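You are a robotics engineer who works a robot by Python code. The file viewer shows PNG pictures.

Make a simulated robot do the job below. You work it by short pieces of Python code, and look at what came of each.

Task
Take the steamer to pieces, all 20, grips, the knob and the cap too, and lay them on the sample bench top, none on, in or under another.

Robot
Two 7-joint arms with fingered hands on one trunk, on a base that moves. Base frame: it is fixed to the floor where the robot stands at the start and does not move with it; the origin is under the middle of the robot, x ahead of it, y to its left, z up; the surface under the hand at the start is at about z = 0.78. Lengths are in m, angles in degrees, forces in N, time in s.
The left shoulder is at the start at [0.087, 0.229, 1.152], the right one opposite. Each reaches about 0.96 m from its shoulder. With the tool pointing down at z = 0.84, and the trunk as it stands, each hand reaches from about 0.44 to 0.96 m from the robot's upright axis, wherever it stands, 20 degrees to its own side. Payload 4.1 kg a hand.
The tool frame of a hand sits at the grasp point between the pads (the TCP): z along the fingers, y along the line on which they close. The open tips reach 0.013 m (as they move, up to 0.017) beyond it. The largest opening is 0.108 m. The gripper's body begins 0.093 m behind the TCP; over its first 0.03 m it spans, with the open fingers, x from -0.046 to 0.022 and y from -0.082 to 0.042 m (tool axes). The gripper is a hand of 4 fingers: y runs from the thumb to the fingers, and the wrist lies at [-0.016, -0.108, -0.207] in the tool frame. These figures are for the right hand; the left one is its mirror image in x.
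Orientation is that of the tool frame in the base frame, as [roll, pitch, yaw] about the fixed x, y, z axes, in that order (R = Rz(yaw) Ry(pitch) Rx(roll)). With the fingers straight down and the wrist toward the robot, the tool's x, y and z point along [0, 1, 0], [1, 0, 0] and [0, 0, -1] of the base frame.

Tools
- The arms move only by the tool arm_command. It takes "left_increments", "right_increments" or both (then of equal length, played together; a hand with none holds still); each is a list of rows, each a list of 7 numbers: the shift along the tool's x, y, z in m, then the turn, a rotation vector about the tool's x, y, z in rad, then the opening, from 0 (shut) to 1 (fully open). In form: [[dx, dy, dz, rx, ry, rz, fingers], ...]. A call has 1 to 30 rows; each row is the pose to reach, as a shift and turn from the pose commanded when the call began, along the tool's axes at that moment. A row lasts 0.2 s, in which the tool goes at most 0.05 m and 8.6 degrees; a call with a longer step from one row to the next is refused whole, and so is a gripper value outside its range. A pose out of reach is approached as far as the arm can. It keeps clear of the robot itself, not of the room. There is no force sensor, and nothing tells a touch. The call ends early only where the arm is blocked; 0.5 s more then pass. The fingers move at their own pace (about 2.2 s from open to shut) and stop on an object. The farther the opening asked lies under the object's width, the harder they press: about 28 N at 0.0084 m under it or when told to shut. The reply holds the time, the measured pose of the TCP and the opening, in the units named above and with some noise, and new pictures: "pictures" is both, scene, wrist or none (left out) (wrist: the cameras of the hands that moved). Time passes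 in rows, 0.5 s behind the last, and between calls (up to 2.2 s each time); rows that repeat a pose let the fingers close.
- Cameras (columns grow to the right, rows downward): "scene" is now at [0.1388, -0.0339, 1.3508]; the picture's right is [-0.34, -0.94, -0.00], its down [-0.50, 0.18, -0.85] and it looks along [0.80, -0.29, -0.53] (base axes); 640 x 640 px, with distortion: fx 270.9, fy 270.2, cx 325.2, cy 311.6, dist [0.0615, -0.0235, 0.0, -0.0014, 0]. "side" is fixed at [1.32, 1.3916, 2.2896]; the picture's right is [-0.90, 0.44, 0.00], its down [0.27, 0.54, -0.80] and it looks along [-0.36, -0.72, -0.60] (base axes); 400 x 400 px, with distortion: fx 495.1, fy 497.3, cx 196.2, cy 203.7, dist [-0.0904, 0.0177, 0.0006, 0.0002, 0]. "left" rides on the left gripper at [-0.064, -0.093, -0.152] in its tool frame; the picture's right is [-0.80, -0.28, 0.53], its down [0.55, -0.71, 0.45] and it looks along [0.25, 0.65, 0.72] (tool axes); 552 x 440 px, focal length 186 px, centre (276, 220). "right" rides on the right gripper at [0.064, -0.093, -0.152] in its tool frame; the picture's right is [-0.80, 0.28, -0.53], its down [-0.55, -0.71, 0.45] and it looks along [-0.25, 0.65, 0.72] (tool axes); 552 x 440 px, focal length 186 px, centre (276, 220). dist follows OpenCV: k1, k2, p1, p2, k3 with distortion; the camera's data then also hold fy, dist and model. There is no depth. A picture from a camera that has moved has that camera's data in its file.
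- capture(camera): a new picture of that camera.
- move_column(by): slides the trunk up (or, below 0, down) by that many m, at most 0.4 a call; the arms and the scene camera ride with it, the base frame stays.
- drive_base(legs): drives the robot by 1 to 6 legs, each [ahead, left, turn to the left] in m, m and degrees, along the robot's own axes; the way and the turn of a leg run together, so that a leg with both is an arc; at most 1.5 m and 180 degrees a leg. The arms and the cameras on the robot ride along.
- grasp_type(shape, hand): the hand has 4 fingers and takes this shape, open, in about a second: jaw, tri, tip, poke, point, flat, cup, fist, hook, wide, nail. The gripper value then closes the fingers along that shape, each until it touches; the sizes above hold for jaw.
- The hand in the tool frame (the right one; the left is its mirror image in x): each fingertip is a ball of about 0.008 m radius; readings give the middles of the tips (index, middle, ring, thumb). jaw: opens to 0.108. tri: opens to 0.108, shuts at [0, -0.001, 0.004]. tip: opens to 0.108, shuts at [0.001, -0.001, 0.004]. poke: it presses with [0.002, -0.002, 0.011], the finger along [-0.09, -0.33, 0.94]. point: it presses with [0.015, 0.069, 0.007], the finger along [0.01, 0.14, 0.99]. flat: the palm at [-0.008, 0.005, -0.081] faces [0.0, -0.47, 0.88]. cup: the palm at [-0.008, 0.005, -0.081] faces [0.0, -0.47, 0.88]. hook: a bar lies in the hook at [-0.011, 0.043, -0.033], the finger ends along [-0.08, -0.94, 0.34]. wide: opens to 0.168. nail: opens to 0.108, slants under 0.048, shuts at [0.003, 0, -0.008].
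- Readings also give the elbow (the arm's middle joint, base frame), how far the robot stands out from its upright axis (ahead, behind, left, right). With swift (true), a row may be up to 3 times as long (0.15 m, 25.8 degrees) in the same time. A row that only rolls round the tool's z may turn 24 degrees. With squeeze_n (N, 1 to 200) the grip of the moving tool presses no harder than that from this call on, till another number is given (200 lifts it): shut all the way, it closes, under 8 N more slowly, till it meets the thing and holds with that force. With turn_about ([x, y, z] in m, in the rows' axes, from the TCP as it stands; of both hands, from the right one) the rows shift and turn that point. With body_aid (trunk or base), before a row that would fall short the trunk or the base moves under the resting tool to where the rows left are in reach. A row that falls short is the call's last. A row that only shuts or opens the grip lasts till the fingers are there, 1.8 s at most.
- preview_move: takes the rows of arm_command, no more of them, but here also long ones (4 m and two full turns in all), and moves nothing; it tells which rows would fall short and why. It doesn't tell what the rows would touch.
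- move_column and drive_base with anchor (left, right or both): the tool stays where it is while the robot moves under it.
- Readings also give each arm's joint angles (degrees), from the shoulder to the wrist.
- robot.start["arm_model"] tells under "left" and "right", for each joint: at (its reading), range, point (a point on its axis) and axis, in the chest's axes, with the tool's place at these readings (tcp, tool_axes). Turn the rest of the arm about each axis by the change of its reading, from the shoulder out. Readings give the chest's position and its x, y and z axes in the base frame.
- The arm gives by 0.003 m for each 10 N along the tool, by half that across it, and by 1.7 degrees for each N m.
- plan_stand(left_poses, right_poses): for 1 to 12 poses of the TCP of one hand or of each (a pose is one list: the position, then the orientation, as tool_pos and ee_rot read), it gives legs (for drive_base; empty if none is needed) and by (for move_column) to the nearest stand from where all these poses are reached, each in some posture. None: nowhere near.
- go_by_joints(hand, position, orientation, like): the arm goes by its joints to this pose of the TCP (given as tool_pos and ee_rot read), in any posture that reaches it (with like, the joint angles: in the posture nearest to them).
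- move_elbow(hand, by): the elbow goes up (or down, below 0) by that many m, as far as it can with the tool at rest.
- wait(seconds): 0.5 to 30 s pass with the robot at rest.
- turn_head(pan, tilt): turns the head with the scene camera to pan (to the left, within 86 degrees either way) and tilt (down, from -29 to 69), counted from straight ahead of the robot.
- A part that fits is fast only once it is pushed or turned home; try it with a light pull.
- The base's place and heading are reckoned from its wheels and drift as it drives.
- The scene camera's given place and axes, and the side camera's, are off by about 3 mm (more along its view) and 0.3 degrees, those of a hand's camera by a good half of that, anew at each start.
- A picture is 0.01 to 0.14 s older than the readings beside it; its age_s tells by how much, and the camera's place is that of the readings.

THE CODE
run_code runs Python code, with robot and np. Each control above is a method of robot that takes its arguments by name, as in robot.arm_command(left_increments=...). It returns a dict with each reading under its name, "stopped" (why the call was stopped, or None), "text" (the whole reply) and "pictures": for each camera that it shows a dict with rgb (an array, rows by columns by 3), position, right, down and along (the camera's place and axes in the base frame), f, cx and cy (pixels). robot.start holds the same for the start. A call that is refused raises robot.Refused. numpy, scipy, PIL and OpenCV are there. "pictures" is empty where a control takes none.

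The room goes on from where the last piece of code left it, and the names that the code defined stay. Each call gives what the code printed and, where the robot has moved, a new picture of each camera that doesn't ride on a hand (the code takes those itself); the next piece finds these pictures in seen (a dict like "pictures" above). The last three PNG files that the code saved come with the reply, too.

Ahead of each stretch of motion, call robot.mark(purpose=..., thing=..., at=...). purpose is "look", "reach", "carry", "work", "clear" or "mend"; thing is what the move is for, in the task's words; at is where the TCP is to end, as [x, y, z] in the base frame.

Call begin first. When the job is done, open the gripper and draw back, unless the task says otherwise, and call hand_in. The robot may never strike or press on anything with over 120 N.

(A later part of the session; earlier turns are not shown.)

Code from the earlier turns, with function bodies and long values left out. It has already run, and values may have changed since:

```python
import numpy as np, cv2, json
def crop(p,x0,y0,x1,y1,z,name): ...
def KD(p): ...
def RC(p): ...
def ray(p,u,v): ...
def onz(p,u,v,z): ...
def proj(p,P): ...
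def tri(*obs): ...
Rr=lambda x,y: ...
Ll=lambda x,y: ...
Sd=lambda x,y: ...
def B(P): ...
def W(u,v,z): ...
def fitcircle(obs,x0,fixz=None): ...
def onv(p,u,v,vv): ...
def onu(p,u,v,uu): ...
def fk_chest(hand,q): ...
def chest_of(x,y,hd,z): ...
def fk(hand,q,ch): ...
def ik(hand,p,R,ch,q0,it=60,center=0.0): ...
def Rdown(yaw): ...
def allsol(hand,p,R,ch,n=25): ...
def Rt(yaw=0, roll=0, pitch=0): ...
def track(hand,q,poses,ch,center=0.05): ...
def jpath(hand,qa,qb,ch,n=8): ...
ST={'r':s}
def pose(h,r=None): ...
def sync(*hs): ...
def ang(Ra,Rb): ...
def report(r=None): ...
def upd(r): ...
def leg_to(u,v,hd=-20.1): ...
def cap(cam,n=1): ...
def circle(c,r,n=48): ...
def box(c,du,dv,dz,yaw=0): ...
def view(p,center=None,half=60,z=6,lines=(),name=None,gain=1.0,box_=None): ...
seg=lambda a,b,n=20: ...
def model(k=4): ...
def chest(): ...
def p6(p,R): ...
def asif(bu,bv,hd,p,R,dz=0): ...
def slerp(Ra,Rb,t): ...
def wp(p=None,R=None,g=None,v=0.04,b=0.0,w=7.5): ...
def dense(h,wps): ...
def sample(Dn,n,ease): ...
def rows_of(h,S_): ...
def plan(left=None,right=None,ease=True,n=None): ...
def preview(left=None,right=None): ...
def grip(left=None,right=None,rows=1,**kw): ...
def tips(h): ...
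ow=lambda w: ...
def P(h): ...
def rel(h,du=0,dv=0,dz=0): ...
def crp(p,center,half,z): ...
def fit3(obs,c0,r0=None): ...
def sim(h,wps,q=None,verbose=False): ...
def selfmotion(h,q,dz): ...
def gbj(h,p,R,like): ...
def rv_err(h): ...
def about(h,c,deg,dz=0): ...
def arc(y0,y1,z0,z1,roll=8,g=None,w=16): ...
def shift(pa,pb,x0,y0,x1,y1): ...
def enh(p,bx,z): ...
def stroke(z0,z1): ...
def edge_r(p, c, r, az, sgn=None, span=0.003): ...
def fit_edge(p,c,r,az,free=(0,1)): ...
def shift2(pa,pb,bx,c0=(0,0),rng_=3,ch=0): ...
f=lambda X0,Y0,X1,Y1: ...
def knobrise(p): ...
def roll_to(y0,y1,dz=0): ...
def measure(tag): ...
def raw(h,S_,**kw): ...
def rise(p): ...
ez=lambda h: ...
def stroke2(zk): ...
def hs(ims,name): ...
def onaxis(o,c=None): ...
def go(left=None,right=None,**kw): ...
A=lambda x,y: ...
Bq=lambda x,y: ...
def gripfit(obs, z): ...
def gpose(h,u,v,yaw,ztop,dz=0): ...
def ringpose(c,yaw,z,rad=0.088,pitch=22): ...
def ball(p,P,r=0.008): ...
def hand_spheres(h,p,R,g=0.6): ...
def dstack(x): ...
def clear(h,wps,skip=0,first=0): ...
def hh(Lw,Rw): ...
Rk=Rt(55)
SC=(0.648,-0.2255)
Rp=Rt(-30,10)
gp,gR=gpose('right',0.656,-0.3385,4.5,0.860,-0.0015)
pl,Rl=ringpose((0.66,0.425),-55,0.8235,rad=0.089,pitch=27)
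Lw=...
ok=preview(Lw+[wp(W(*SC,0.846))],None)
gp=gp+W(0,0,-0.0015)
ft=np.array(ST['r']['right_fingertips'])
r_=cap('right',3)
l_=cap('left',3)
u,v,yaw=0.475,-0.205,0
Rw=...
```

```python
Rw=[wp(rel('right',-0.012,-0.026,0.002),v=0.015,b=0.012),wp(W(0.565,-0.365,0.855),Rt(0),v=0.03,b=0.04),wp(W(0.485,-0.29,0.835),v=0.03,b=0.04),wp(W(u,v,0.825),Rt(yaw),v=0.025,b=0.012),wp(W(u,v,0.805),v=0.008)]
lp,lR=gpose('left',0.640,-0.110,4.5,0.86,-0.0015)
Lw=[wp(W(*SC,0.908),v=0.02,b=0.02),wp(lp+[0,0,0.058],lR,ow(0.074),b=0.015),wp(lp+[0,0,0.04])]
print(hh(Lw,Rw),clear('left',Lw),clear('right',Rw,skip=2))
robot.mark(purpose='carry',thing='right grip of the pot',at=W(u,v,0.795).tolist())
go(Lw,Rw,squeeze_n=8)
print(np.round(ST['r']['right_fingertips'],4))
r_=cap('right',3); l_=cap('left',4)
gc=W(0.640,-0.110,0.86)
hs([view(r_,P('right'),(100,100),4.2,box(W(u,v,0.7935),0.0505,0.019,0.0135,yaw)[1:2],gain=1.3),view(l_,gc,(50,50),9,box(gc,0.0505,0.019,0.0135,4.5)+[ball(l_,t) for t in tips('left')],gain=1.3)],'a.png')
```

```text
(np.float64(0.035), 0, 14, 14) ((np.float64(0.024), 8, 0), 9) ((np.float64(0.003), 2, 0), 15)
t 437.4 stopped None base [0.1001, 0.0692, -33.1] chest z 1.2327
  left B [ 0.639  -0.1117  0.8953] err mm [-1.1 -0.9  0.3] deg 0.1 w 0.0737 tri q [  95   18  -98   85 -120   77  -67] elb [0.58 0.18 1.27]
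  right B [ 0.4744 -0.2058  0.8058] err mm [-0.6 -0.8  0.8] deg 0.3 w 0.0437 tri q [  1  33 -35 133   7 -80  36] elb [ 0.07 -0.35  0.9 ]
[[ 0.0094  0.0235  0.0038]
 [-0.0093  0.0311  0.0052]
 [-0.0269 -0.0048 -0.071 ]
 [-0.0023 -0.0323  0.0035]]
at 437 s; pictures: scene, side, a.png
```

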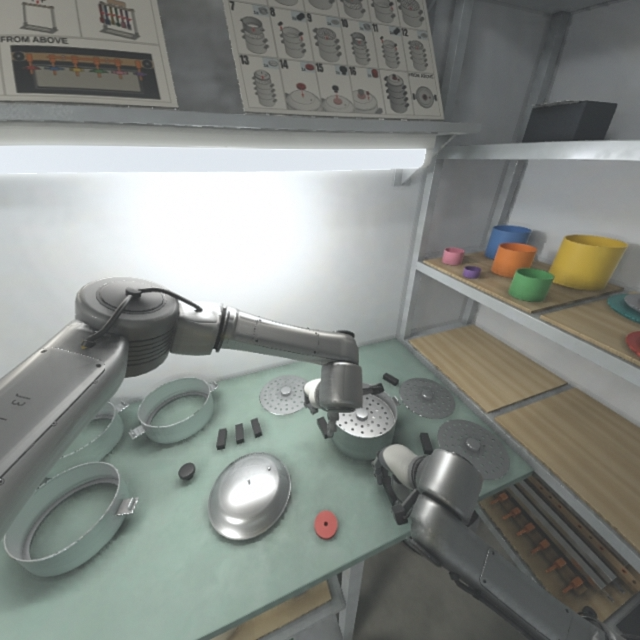

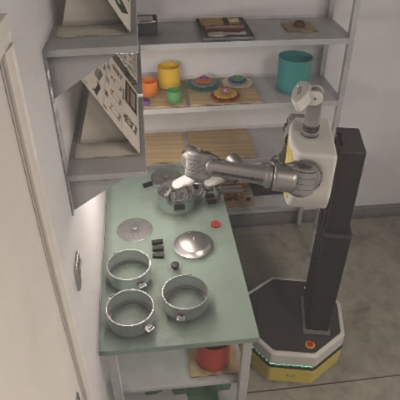

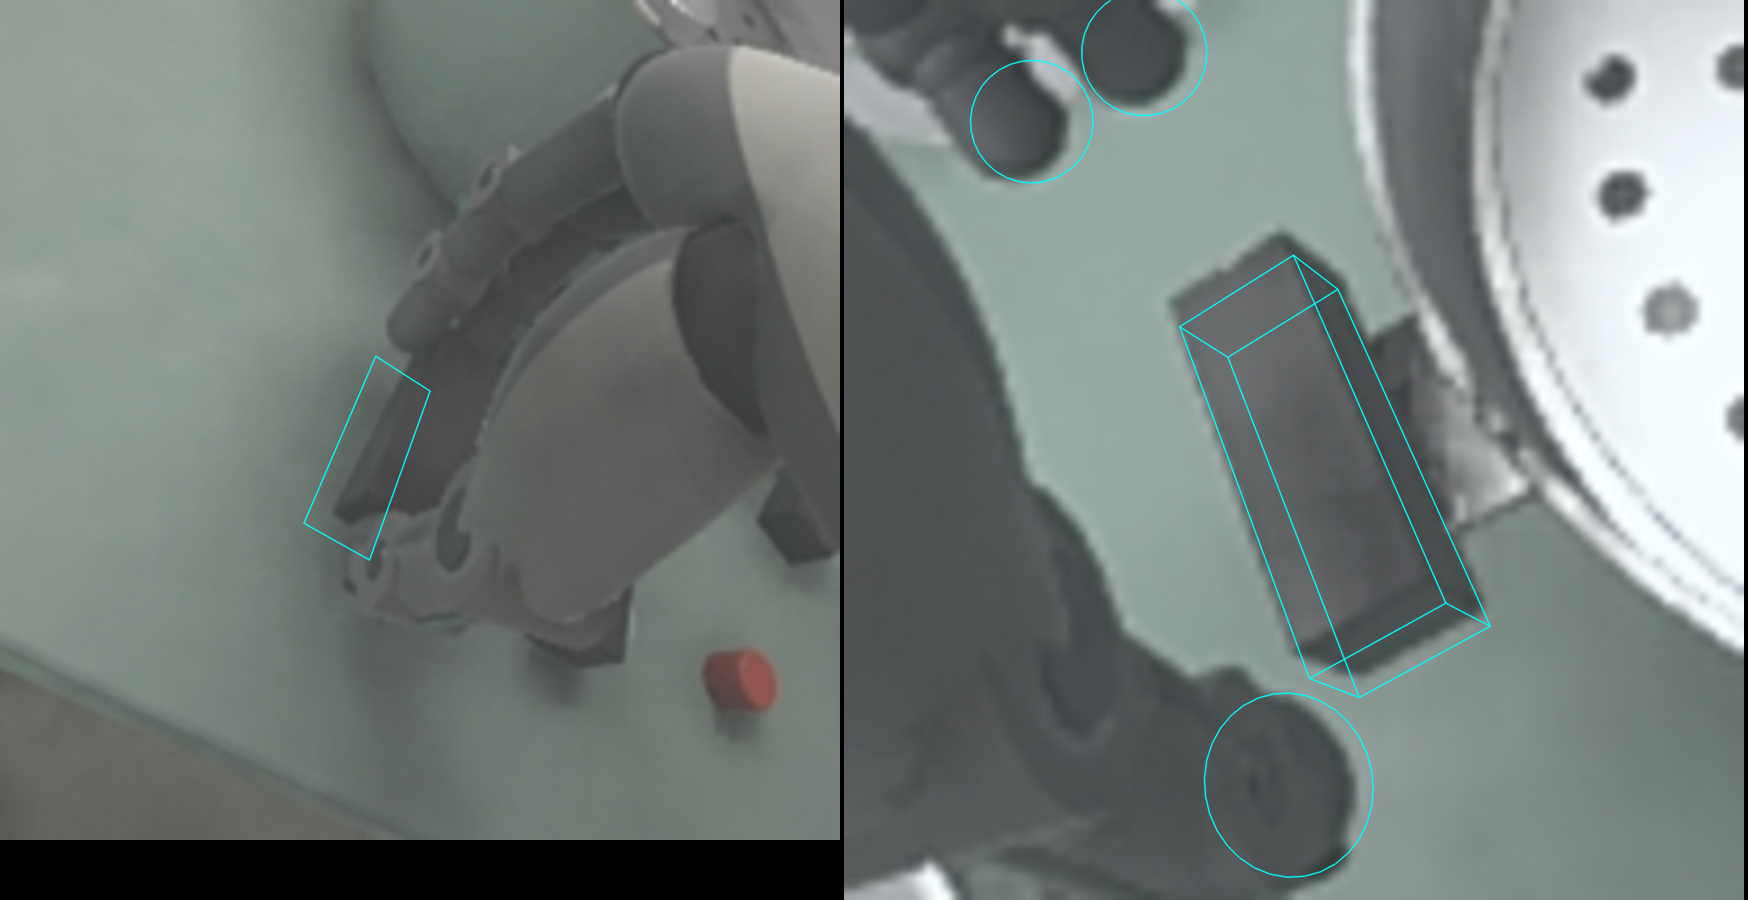

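```python
go(right=[wp(W(u,v,0.7915),v=0.004)])
for mid1,mid2 in [((0.485,-0.245,0.89,10),(0.56,-0.275,0.925,40)),((0.49,-0.26,0.89,15),(0.57,-0.29,0.92,45))]:
    Rw=[wp(W(u,v,0.83),None,ow(0.066),v=0.015,b=0.012),wp(W(*mid1[:3]),Rt(mid1[3]),ow(0.055),b=0.03),wp(W(*mid2[:3]),Rt(mid2[3]),ow(0.046),b=0.04),wp(W(*SC,0.912),Rk,b=0.02),wp(W(*SC,0.88),v=0.02)]
    print(sim('right',Rw),clear('right',Rw),hh(None,Rw)); ok=preview(None,Rw)
```

```text
t 438.9 stopped None base [0.1, 0.0692, -33.1] chest z 1.2335
  left B [ 0.6388 -0.1117  0.8956] err mm [-1.3 -0.9  0.6] deg 0.2 w 0.0737 tri q [  95   18  -98   85 -120   77  -67] elb [0.58 0.18 1.27]
  right B [ 0.4754 -0.2064  0.7939] err mm [ 0.4 -1.4  2.4] deg 0.3 w 0.0433 tri q [  0  33 -35 131   6 -78  35] elb [ 0.07 -0.35  0.9 ]
(array([ 36.3351,  42.3065, -32.1504, 102.7305,  71.3762, -72.2969, -23.1174]), np.float64(0.00013118862755534956), array([-0.461, -0.348]), array([ 0.28, -0.42,  1.02])) ((np.float64(0.022), 9, 1), 17) (np.float64(0.04), 15, 14, 14)
preview 17 rows: every row is in reach
(array([ 36.6855,  42.9066, -32.9642, 102.7758,  71.8109, -71.5374, -22.8633]), np.float64(0.00015443468054727766), array([-0.471, -0.364]), array([ 0.28, -0.42,  1.03])) ((np.float64(0.018), 7, 4), 18) (np.float64(0.04), 16, 14, 14)
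preview 18 rows: every row is in reach
at 439 s; pictures: scene, side
```

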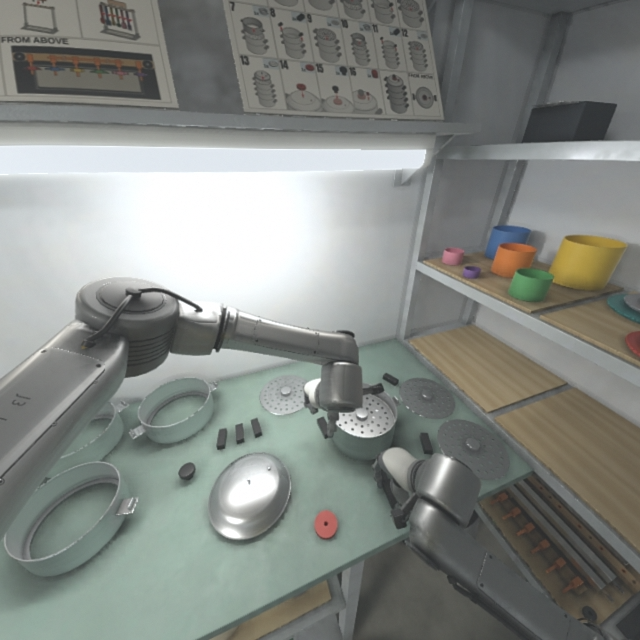

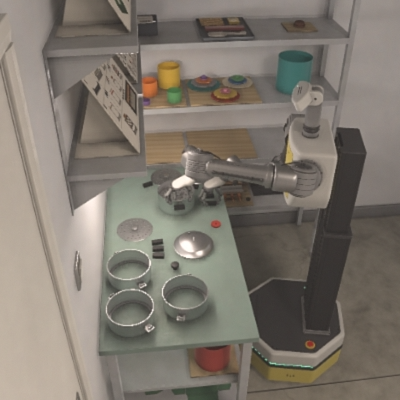

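```python
mid1,mid2=((0.485,-0.245,0.89,10),(0.56,-0.275,0.925,40))
Rw=[wp(W(u,v,0.83),None,ow(0.066),v=0.015,b=0.012),wp(W(*mid1[:3]),Rt(mid1[3]),ow(0.055),b=0.03),wp(W(*mid2[:3]),Rt(mid2[3]),ow(0.046),b=0.04),wp(W(*SC,0.912),Rk,b=0.02),wp(W(*SC,0.88),v=0.02)]
robot.mark(purpose='clear',thing='right grip of the pot',at=W(u,v,0.83).tolist())
go(right=[wp(W(u,v,0.793),None,ow(0.066))],quiet=True)
robot.mark(purpose='reach',thing='plate of the pot (by its knob)',at=W(*SC,0.853).tolist())
go(right=Rw,quiet=True)
r_=cap('right',3)
im1=view(r_,W(*SC,0.8535),(70,70),6,[circle(W(*SC,0.8535),0.0155)]+[ball(r_,t) for t in tips('right')])
hs([im1],'a.png'); report()
```

```text
t 444.9 stopped None base [0.1, 0.0692, -33.1] chest z 1.2327
  left B [ 0.6387 -0.1116  0.8953] err mm [-1.4 -0.8  0.3] deg 0.2 w 0.0737 tri q [  95   18  -98   85 -120   77  -66] elb [0.58 0.18 1.27]
  right B [ 0.648  -0.2257  0.8823] err mm [ 0.  -0.2  2.3] deg 0.3 w 0.0462 tri q [ 36  42 -32 104  71 -73 -22] elb [ 0.28 -0.42  1.03]
at 445 s; pictures: scene, side, a.png
```

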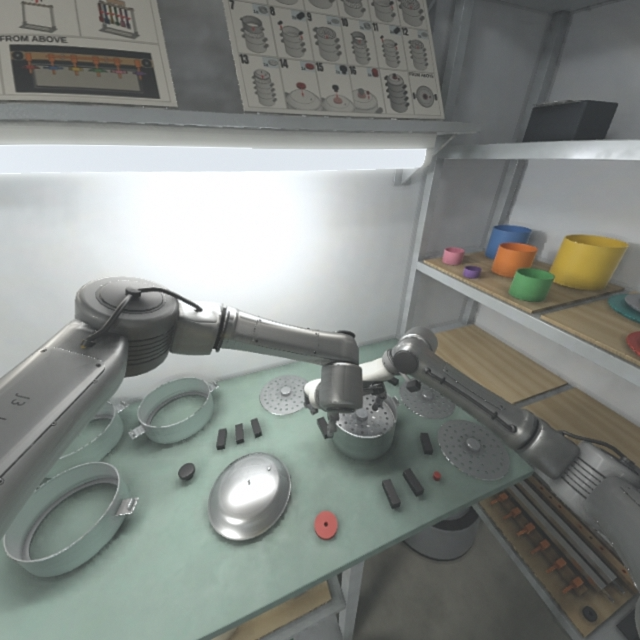

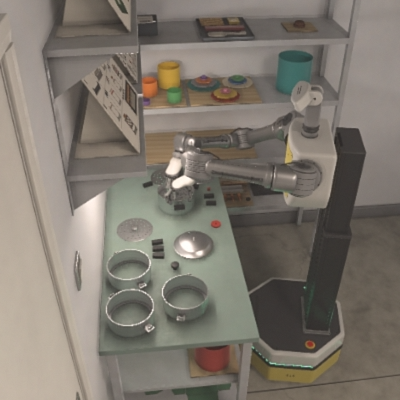

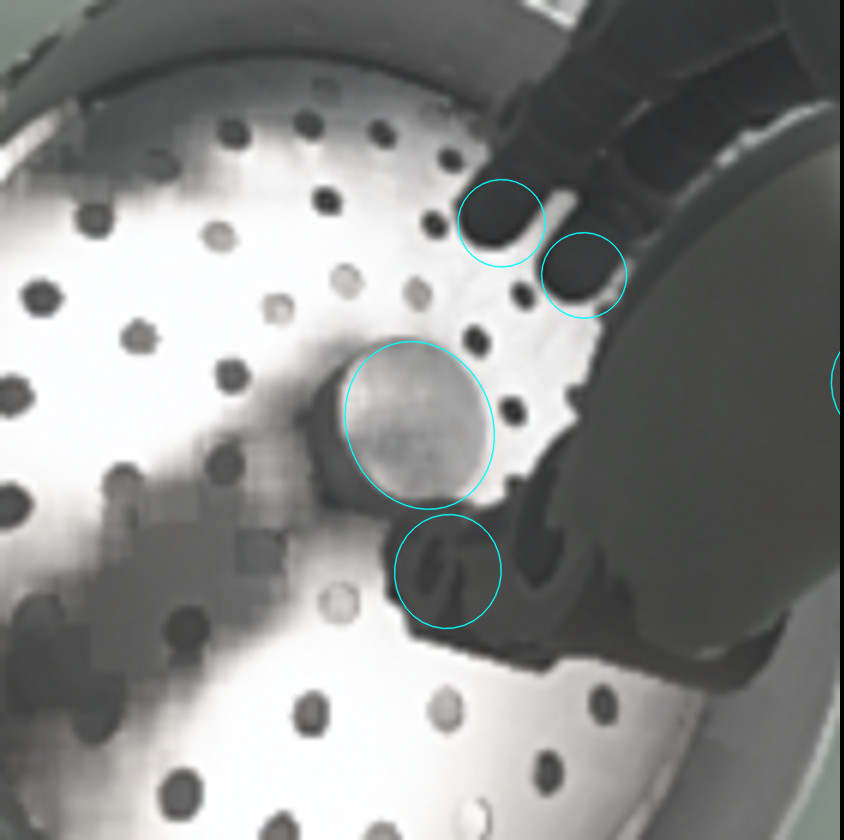

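```python
lp,lR=gpose('left',0.643,-0.1093,4.5,0.86,-0.0015)
go(left=[wp(lp+[0,0,0.01],lR,v=0.012),wp(lp,None,ow(0.07),v=0.004)],right=[wp(W(*SC,0.859),v=0.012),wp(W(*SC,0.851),v=0.004)])
grip(right=0.0,squeeze_n=16)
print(np.round(ST['r']['right_fingertips'],4))
l_=cap('left',3); r_=cap('right',3)
hs([view(r_,P('right'),(70,70),6,[]),view(l_,P('left'),(60,60),7,box(W(0.6423,-0.110,0.86),0.0505,0.019,0.0135,4.5)+[ball(l_,t) for t in tips('left')],gain=1.3)],'a.png')
```

```text
t 446.8 stopped None base [0.1001, 0.0692, -33.1] chest z 1.2327
  left B [ 0.6434 -0.1102  0.8557] err mm [ 0.3 -0.1  0.7] deg 0.2 w 0.0701 tri q [  91   16 -100   82 -123   75  -66] elb [0.58 0.18 1.25]
  right B [ 0.648  -0.2259  0.8525] err mm [-0.  -0.4  1.5] deg 0.3 w 0.0462 tri q [ 35  41 -33 102  70 -71 -25] elb [ 0.27 -0.42  1.01]
t 448.5 stopped None base [0.1001, 0.0692, -33.1] chest z 1.2326
  left B [ 0.6434 -0.1103  0.8558] err mm [ 0.3 -0.2  0.8] deg 0.2 w 0.0701 tri q [  91   16 -100   82 -123   75  -66] elb [0.58 0.18 1.25]
  right B [ 0.648  -0.226   0.8523] err mm [ 0.  -0.5  1.3] deg 0.3 w 0.0271 tri q [ 35  41 -33 102  70 -71 -25] elb [ 0.27 -0.42  1.01]
[[ 0.0096  0.0197  0.0038]
 [-0.0105  0.0205  0.0036]
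 [-0.0275 -0.0066 -0.0639]
 [-0.0012 -0.0194  0.0028]]
at 448 s; pictures: scene, side, a.png
```

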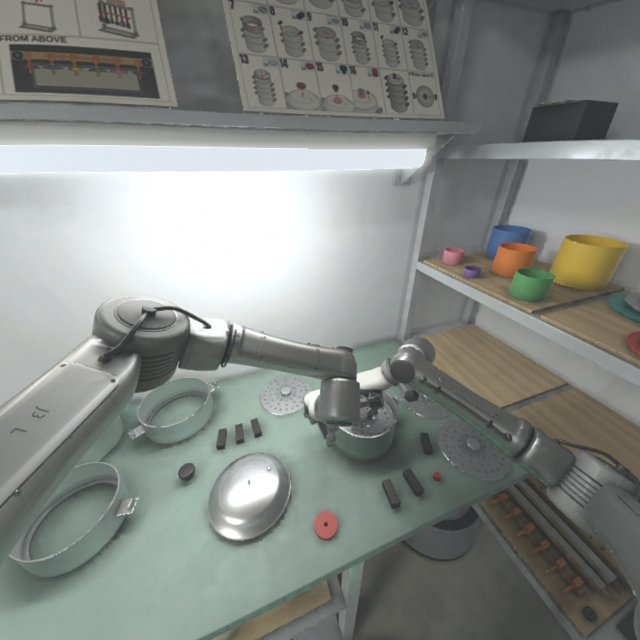

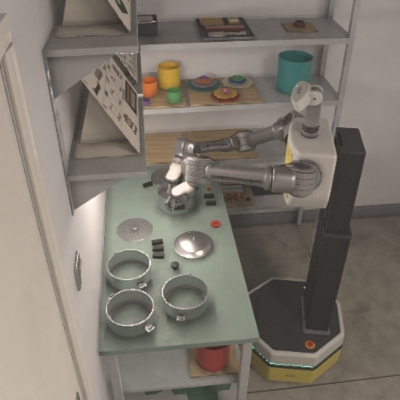

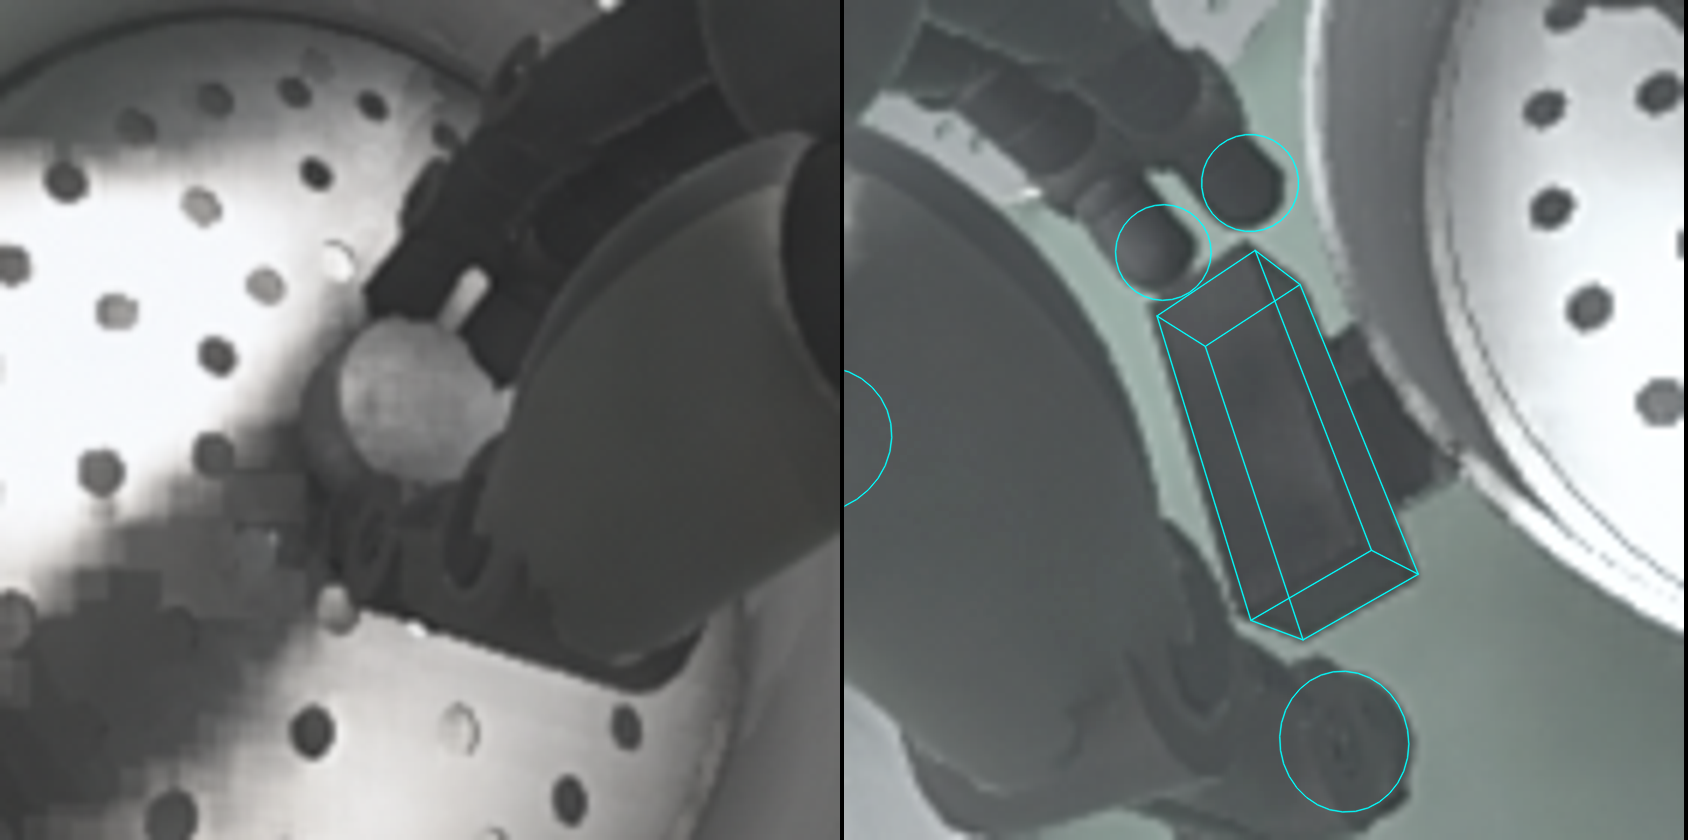

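```python
robot.mark(purpose='work',thing='left grip of the pot',at=(lp+[0,0,0.025]).tolist())
go(right=[wp(W(*SC,0.8465),v=0.003)],quiet=True)
grip(left=0.0,squeeze_n=15)
ft=np.array(ST['r']['left_fingertips']); print(ft.round(4))
if ft[0,1]>0.024 and ft[1,1]>0.024 and ft[3,1]<-0.024:
    go(left=[wp(lp+[0,0,0.008],v=0.003),wp(lp+[0,0,0.025],v=0.006)])
    print(np.round(ST['r']['left_fingertips'],4))
r_=cap('right',3); l_=cap('left',3)
hs([view(r_,P('left'),(70,70),6,[],gain=1.3),view(l_,P('left'),(70,70),6,[],gain=1.3)],'a.png')
lu,lv=0.705,-0.018
Lw=[wp(W(lu-0.01,lv-0.01,0.865),Rt(0),v=0.02,b=0.03),wp(W(lu,lv,0.82),v=0.015,b=0.01),wp(W(lu,lv,0.805),v=0.008),wp(W(lu,lv,0.7915),v=0.004)]
print(sim('left',Lw),clear('left',Lw,skip=2))
s=cap('scene',3)
view(s,W(0.72,-0.05,0.78),(110,90),5,box(W(lu,lv,0.7935),0.0505,0.019,0.0135,0)+[circle(W(0.858,-0.275,0.783),0.085),circle(W(0.597,0.088,0.785),0.09),circle(W(0.855,-0.06,0.783),0.085)],name='b.png')
```

```text
t 451.1 stopped None base [0.1001, 0.0692, -33.1] chest z 1.2328
  left B [ 0.6431 -0.1099  0.8559] err mm [0.1 0.2 0.9] deg 0.2 w 0.0469 tri q [  91   16 -100   82 -123   75  -66] elb [0.58 0.18 1.24]
  right B [ 0.6473 -0.2249  0.8512] err mm [-0.7  0.6  4.7] deg 0.4 w 0.026 tri q [ 35  41 -33 102  70 -70 -25] elb [ 0.27 -0.42  1.01]
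[[-0.0094  0.0301  0.004 ]
 [ 0.0089  0.0298  0.0039]
 [ 0.0272 -0.0071 -0.0655]
 [ 0.0029 -0.0334  0.0024]]
t 453.0 stopped None base [0.1, 0.0692, -33.1] chest z 1.2328
  left B [ 0.6429 -0.111   0.881 ] err mm [-0.2 -0.9  1. ] deg 0.2 w 0.0453 tri q [  94   17  -98   84 -122   76  -67] elb [0.58 0.18 1.26]
  right B [ 0.6475 -0.2253  0.8513] err mm [-0.5  0.2  4.8] deg 0.4 w 0.0254 tri q [ 35  41 -33 102  70 -71 -25] elb [ 0.27 -0.42  1.01]
[[-0.0094  0.0301  0.004 ]
 [ 0.0089  0.0298  0.0039]
 [ 0.0263 -0.0041 -0.0713]
 [ 0.0028 -0.0319  0.0029]]
(array([  84.2132,   25.3831, -104.932 ,   81.7633, -131.2279,   61.8823,  -71.825 ]), np.float64(0.00021398833155379277), array([ 0.187, -0.093]), array([0.59, 0.25, 1.21])) ((np.float64(0.019), 2, 0), 14)
b.png origin 183 338 zoom 5
at 453 s; pictures: scene, side, a.png, b.png
```

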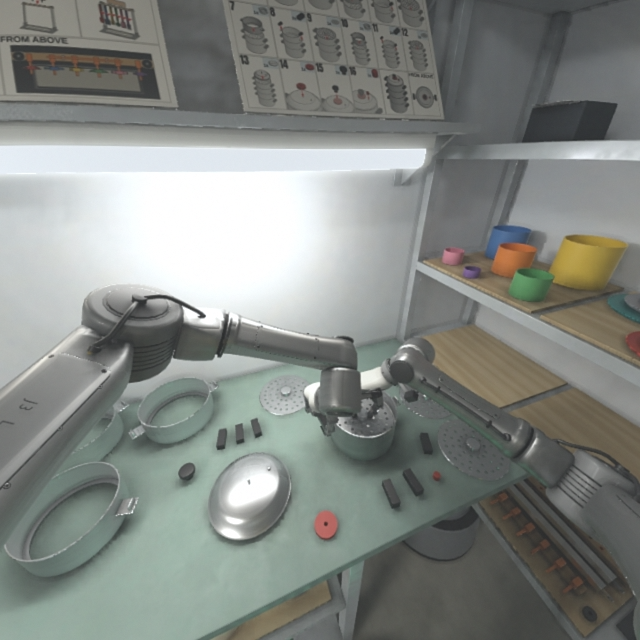

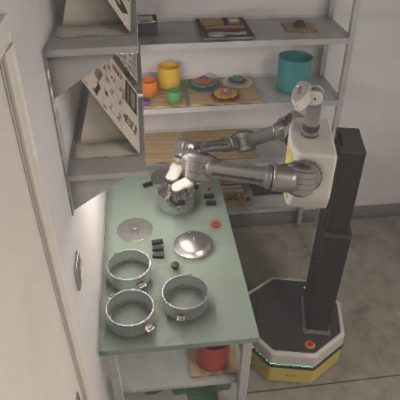

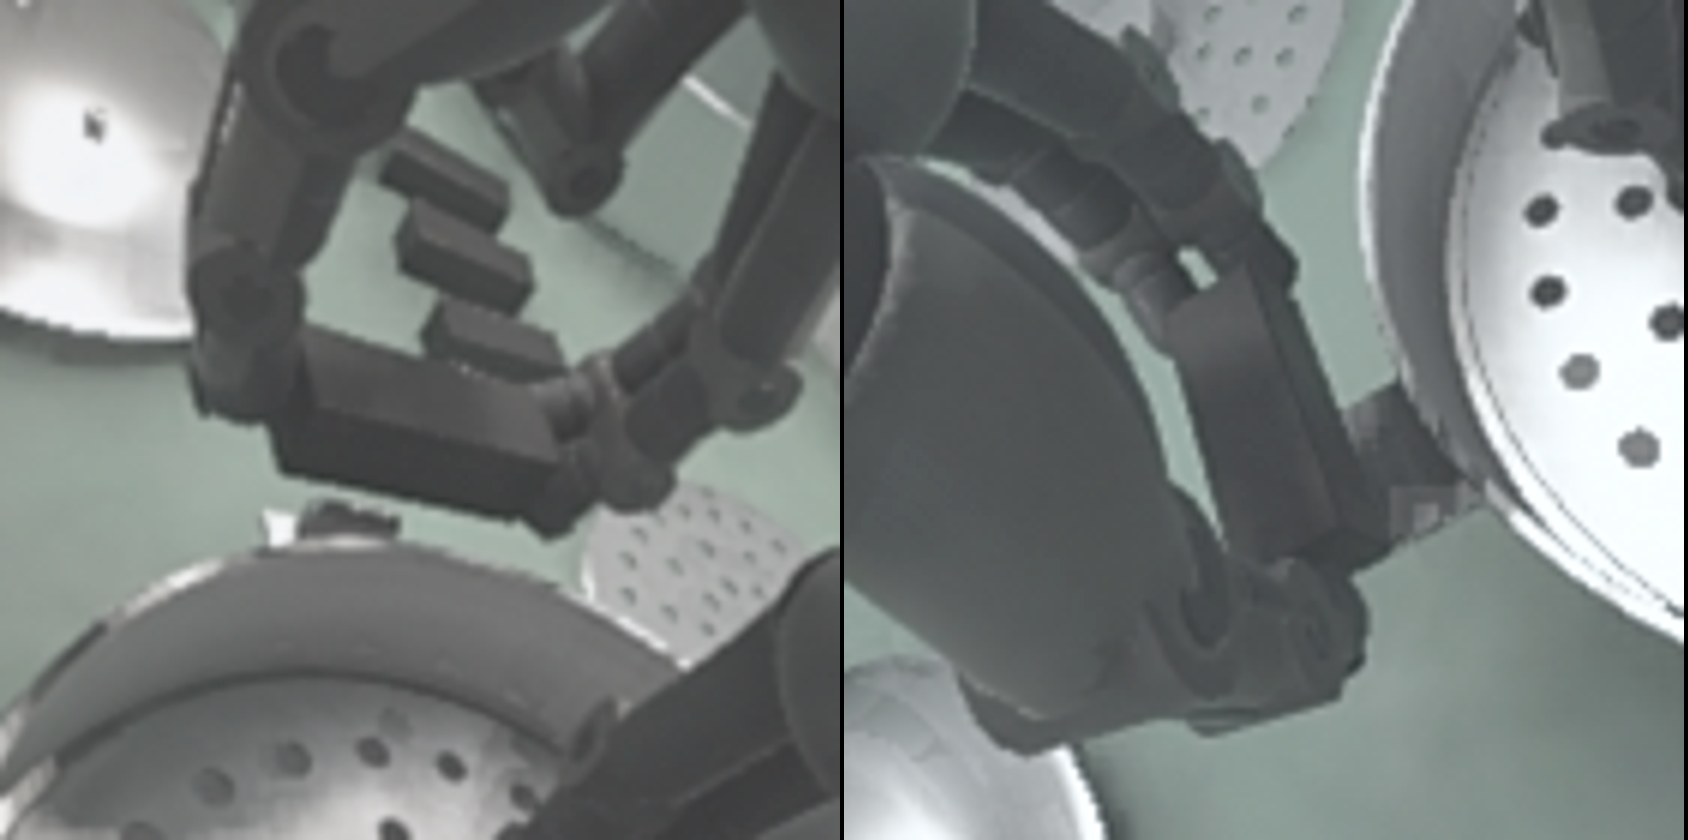

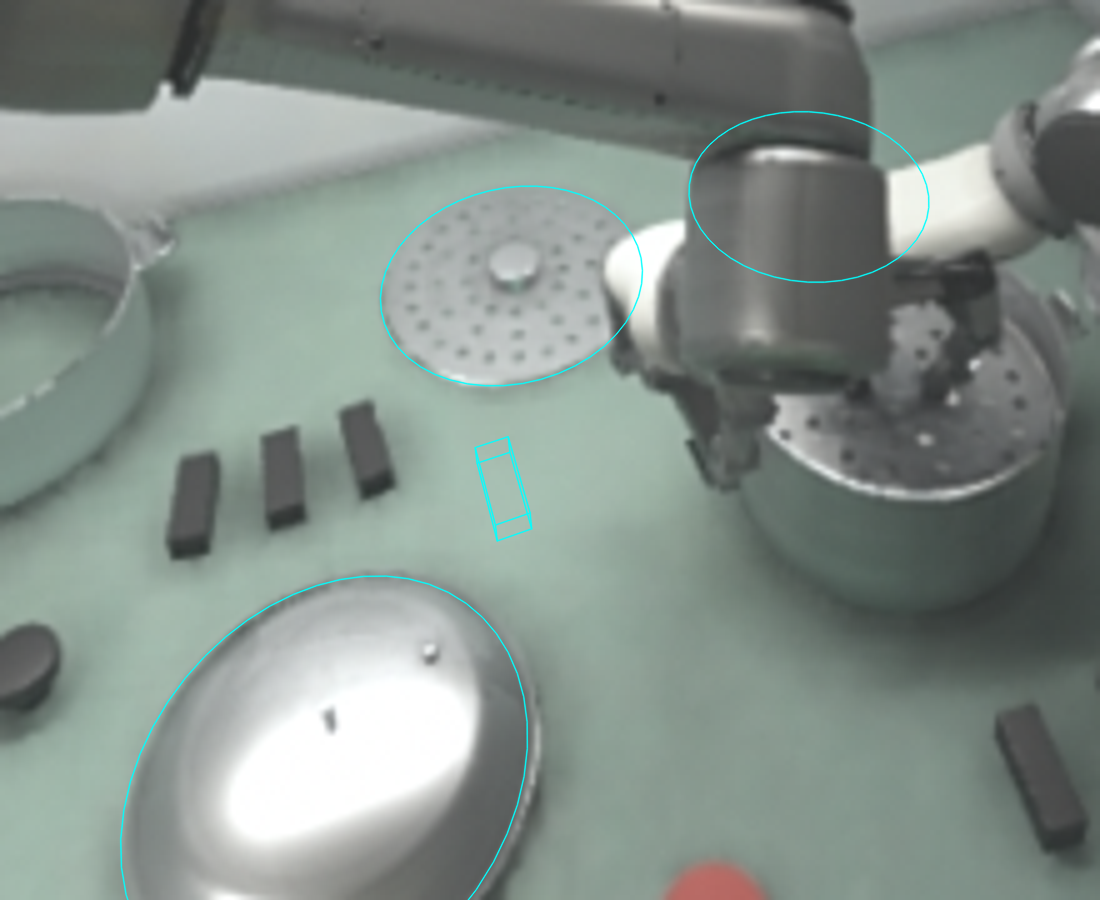

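```python
robot.mark(purpose='carry',thing='left grip of the pot',at=W(lu,lv,0.795).tolist())
go(left=[wp(rel('left',0.02,0.045,0.002),v=0.02)],squeeze_n=9,quiet=True)
Lw=[wp(W(lu-0.005,lv-0.008,0.86),Rt(0),v=0.02,b=0.03),wp(W(lu,lv,0.82),v=0.015,b=0.01),wp(W(lu,lv,0.805),v=0.008),wp(W(lu,lv,0.7915),v=0.004)]
Rw=[wp(W(*SC,0.858),v=0.005),wp(W(*SC,0.914),v=0.01)]
print(hh(Lw,Rw))
go(Lw,Rw)
print(np.round(ST['r']['left_fingertips'],4),np.round(ST['r']['right_fingertips'],4))
r_=cap('right',3); l_=cap('left',3)
hs([view(r_,P('right'),(130,110),4,[circle(W(*SC,0.914-0.0135),0.085)]),view(l_,P('left'),(70,70),6,box(W(lu,lv,0.7935),0.0505,0.019,0.0135,0)[1:2],gain=1.3)],'a.png')
for (pu,pv,yw) in [(0.85,-0.275,0),(0.855,-0.27,10),(0.85,-0.27,20)]:
    Rw=[wp(W(0.76,-0.255,0.912),Rt(25),v=0.028,b=0.04),wp(W(pu-0.003,pv,0.895),Rt(yw),v=0.028,b=0.03),wp(W(pu,pv,0.83),v=0.02,b=0.01),wp(W(pu,pv,0.795),v=0.012)]
    print(pu,pv,yw,sim('right',Rw),clear('right',Rw)); preview(None,Rw)
```

```text
(np.float64(0.088), 7, 14, 7)
t 457.9 stopped None base [0.1001, 0.0692, -33.1] chest z 1.2321
  left B [ 0.7069 -0.0184  0.7922] err mm [ 1.9 -0.4  0.7] deg 0.2 w 0.0449 tri q [  85   26 -105   83 -132   62  -71] elb [0.59 0.25 1.22]
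  right B [ 0.6475 -0.2248  0.9159] err mm [-0.5  0.7  1.9] deg 0.3 w 0.0245 tri q [ 38  44 -30 106  73 -75 -20] elb [ 0.28 -0.43  1.03]
[[-0.0099  0.0305  0.0053]
 [ 0.0089  0.0298  0.0039]
 [ 0.0263 -0.0041 -0.0713]
 [ 0.0026 -0.033   0.0024]] [[ 0.0104  0.0192  0.0038]
 [-0.0092  0.0197  0.0035]
 [-0.0277 -0.0047 -0.0707]
 [-0.0009 -0.0198  0.0032]]
0.85 -0.275 0 (array([ 51.9318,  19.6203, -37.767 ,  50.4424,  35.1304, -50.7424,  17.6654]), np.float64(8.384047714175862e-05), array([-0.424, -0.324]), array([ 0.4 , -0.28,  1.03])) ((np.float64(0.026), 3, 2), 15)
preview 15 rows: every row is in reach
0.855 -0.27 10 (array([ 54.515 ,  19.5859, -37.7798,  46.1494,  45.9387, -48.7489,   1.6404]), np.float64(0.0001120695805462889), array([-0.424, -0.324]), array([ 0.41, -0.28,  1.05])) ((np.float64(0.026), 3, 2), 15)
preview 15 rows: every row is in reach
0.85 -0.27 20 (array([ 55.942 ,  20.4326, -37.0956,  43.8992,  56.3693, -49.6663, -14.5462]), np.float64(0.00013325940487116775), array([-0.424, -0.324]), array([ 0.42, -0.29,  1.06])) ((np.float64(0.026), 3, 2), 15)
preview 15 rows: every row is in reach
at 458 s; pictures: scene, side, a.png
```

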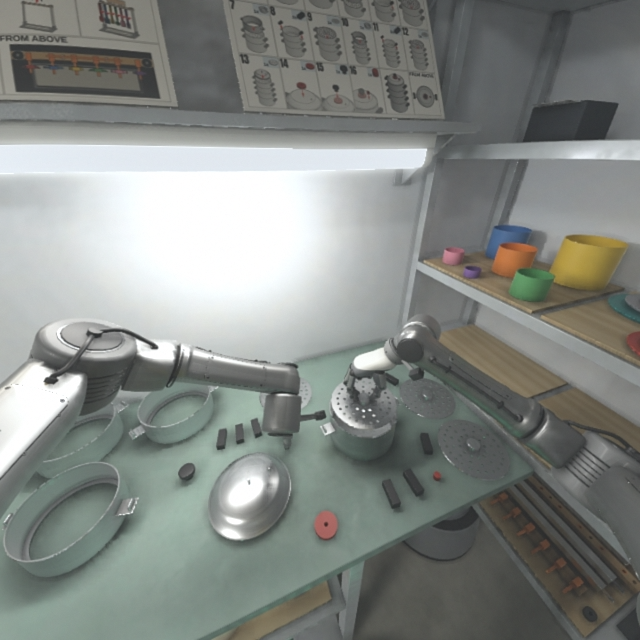

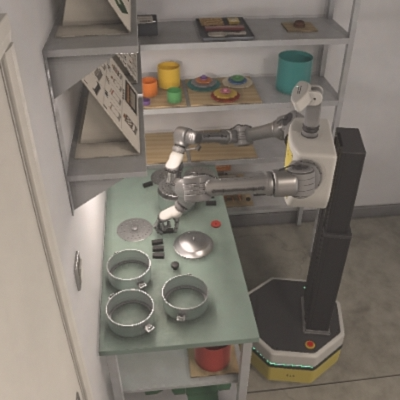

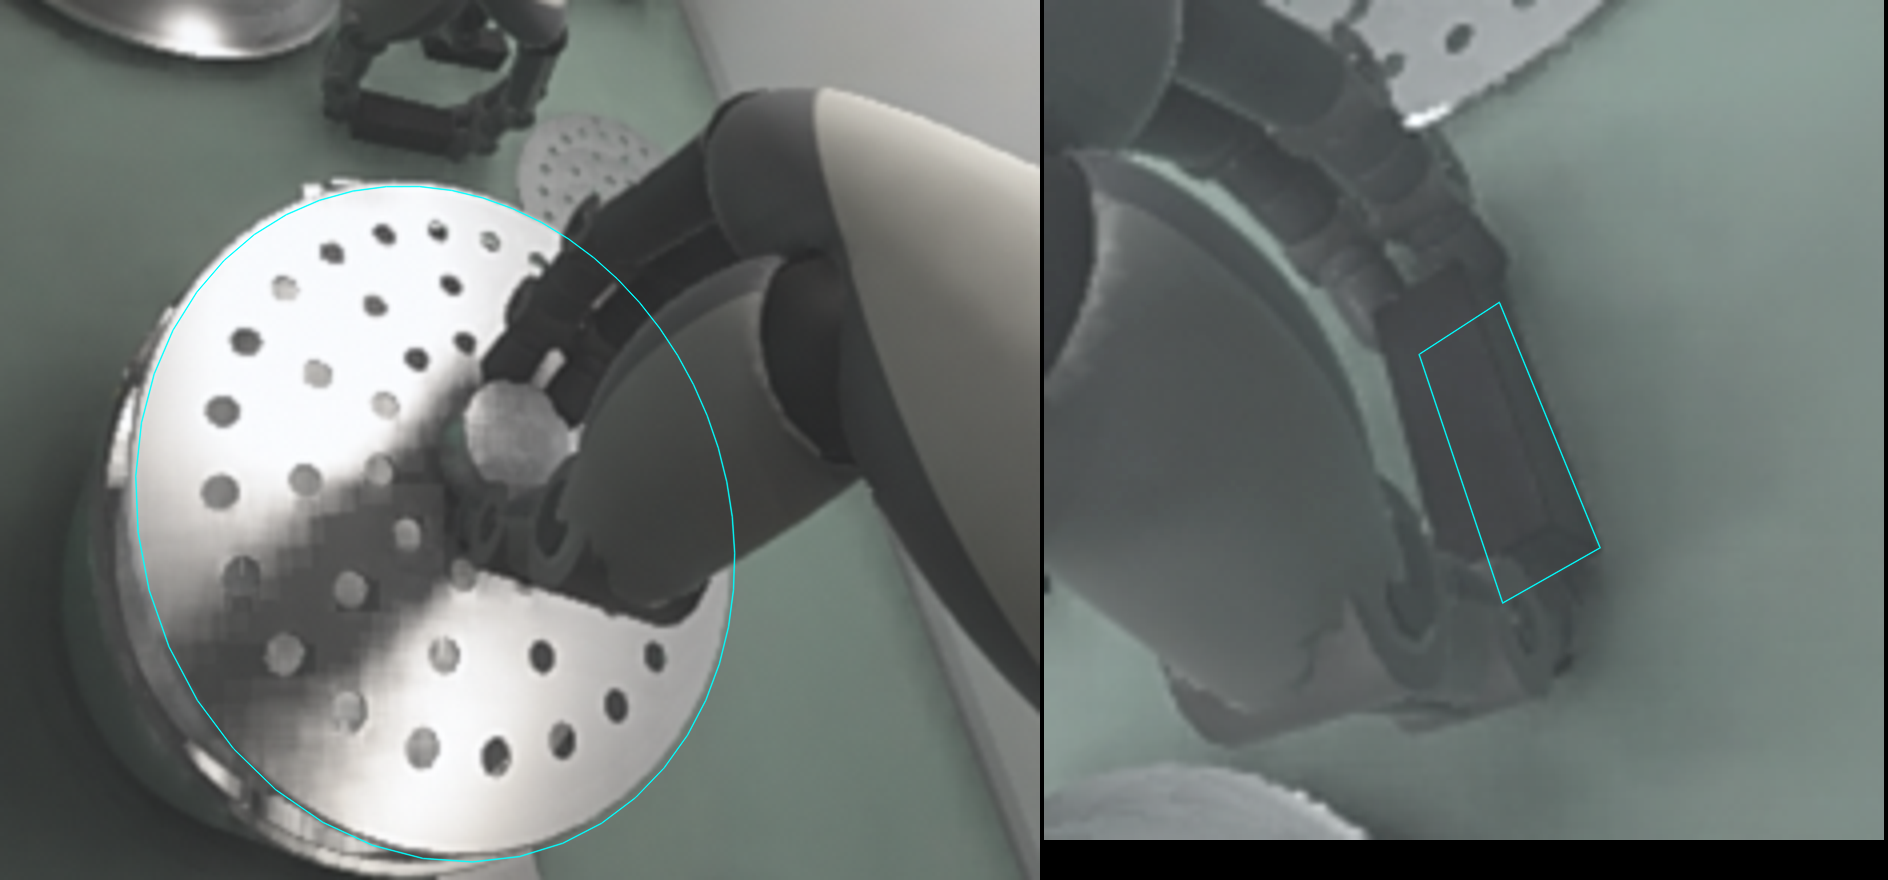

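```python
robot.mark(purpose='clear',thing='left grip of the pot',at=W(0.60,0.07,0.97).tolist())
go(left=[wp(W(lu,lv,0.792),None,ow(0.066))],quiet=True)
pu,pv=0.853,-0.272
Rw=[wp(W(0.76,-0.255,0.914),Rt(28),v=0.028,b=0.04),wp(W(pu-0.002,pv,0.906),Rt(10),v=0.025,b=0.02),wp(W(pu,pv,0.835),v=0.02,b=0.01),wp(W(pu,pv,0.812),v=0.01)]
Lw=[wp(W(lu,lv,0.83),v=0.012,b=0.01),wp(W(0.68,0.02,0.92),None,ow(0.08),b=0.04),wp(W(0.60,0.08,0.98),Rt(-10),ow(0.09))]
print(hh(Lw,Rw),sim('left',Lw))
robot.mark(purpose='carry',thing='plate of the pot',at=W(pu,pv,0.797).tolist())
go(Lw,Rw)
r_=cap('right',3); l_=cap('left',3)
hs([view(r_,P('right'),(170,150),3,[circle(W(pu,pv,0.812-0.0135),0.085),circle(W(pu,pv,0.783),0.085)],gain=1.3),view(l_,W(0.72,-0.2,0.8),(130,120),3.7,[],gain=1.3)],'a.png')
```

```text
(np.float64(0.104), 0, 14, 7) (array([ 102.2356,   50.3179, -102.2052,  124.2609, -124.2409,   69.9622,  -70.8906]), np.float64(0.00014851408373416908), array([ 0.254, -0.002]), array([0.57, 0.38, 1.37]))
t 464.9 stopped None base [0.1001, 0.0692, -33.1] chest z 1.233
  left B [0.5997 0.0805 0.9797] err mm [-0.3  0.5 -0.3] deg 0.4 w 0.0903 tri q [ 102   51 -102  125 -124   70  -71] elb [0.57 0.38 1.37]
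  right B [ 0.8531 -0.2721  0.8123] err mm [ 0.1 -0.1  0.3] deg 0.2 w 0.024 tri q [ 54  21 -37  52  44 -52   4] elb [ 0.4  -0.29  1.05]
at 465 s; pictures: scene, side, a.png
```

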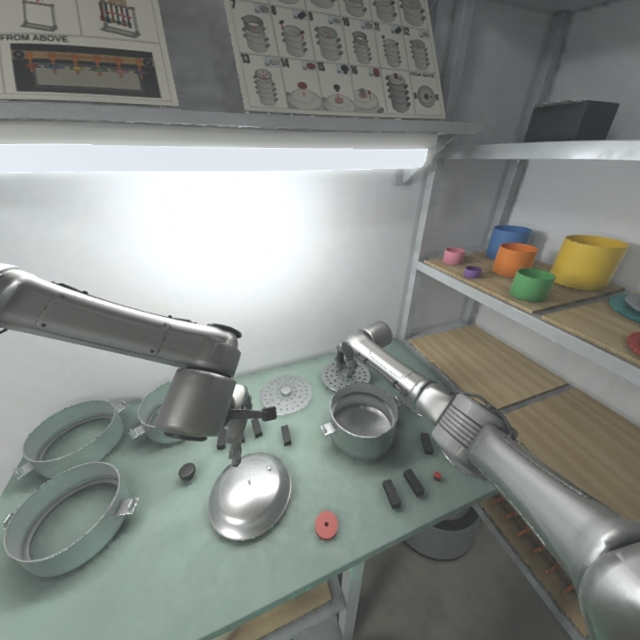

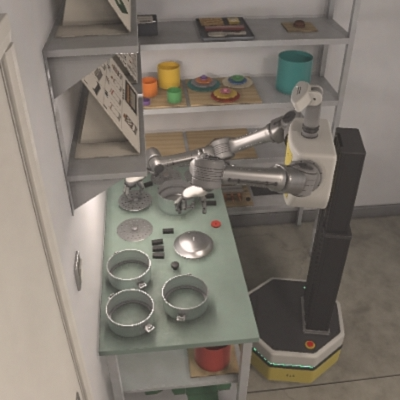

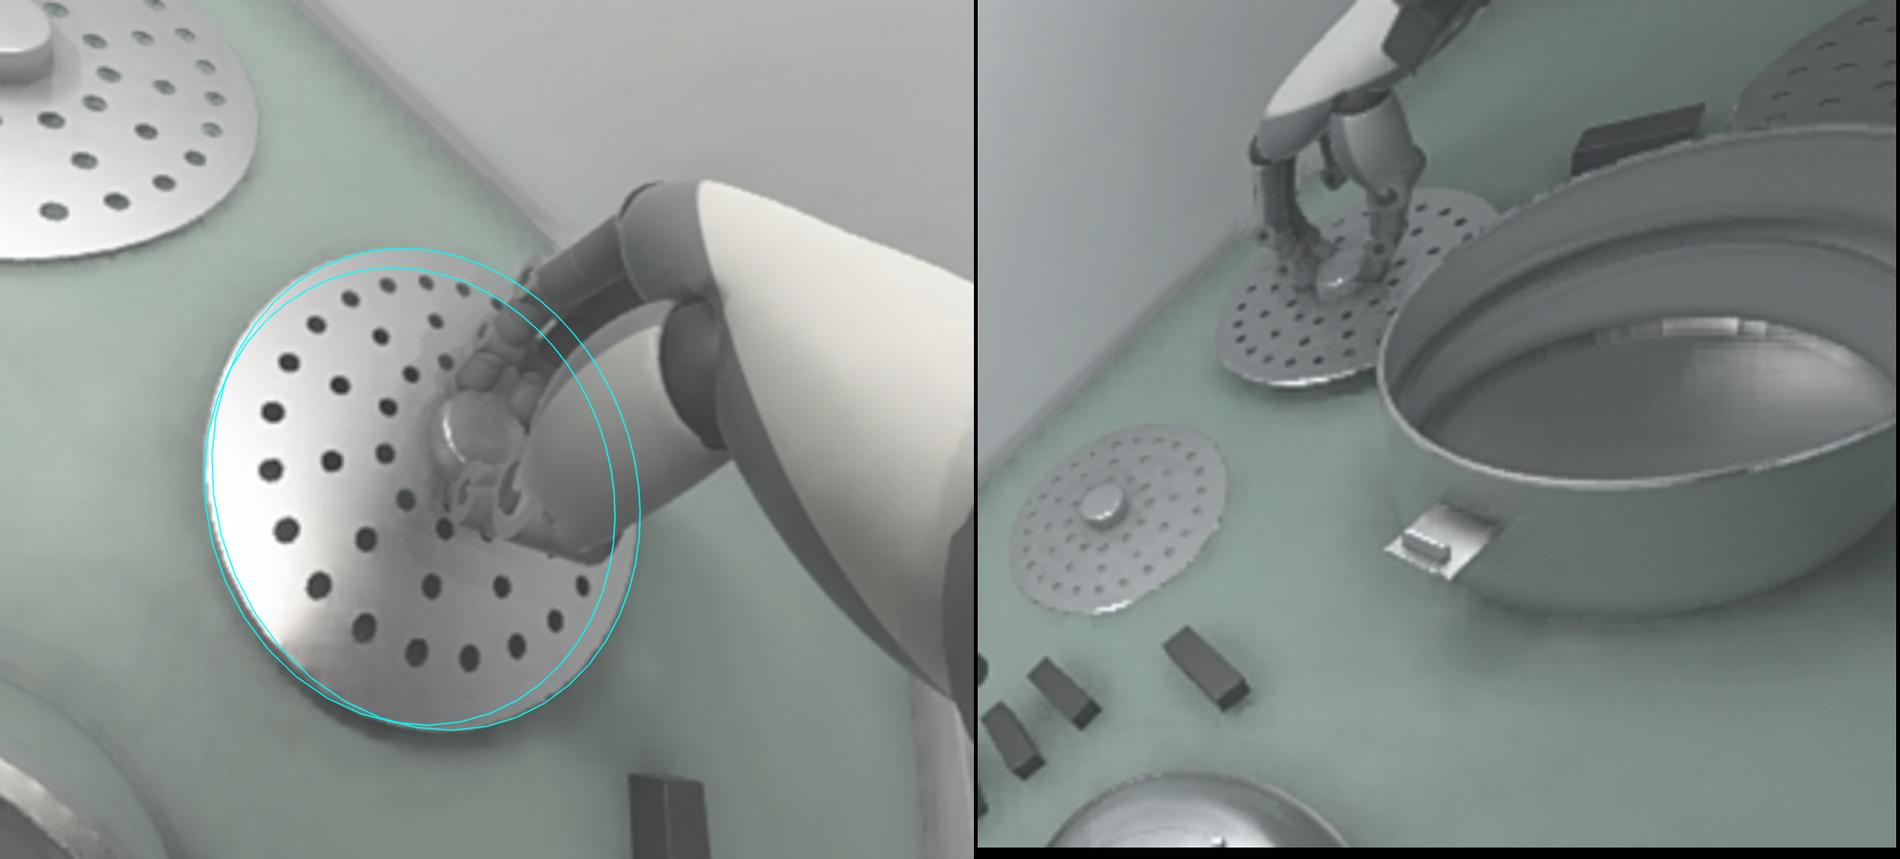

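```python
go(right=[wp(W(pu,pv,0.802),v=0.006),wp(W(pu,pv,0.7945),v=0.003)])
r_=cap('right',3); l_=cap('left',3)
hs([view(r_,P('right'),(170,150),3,[circle(W(pu,pv,0.783),0.085)],gain=1.3),view(l_,W(pu,pv,0.79),(60,50),8,[circle(W(pu,pv,0.783),0.085)],gain=1.3)],'a.png')
```

```text
t 466.6 stopped None base [0.1, 0.0692, -33.1] chest z 1.2331
  left B [0.5995 0.0806 0.9798] err mm [-0.5  0.6 -0.2] deg 0.4 w 0.0903 tri q [ 102   51 -102  125 -124   70  -71] elb [0.57 0.38 1.37]
  right B [ 0.8547 -0.2735  0.7974] err mm [ 1.7 -1.5  2.9] deg 0.2 w 0.0246 tri q [ 54  20 -37  48  45 -50   2] elb [ 0.41 -0.29  1.04]
at 467 s; pictures: scene, side, a.png
```

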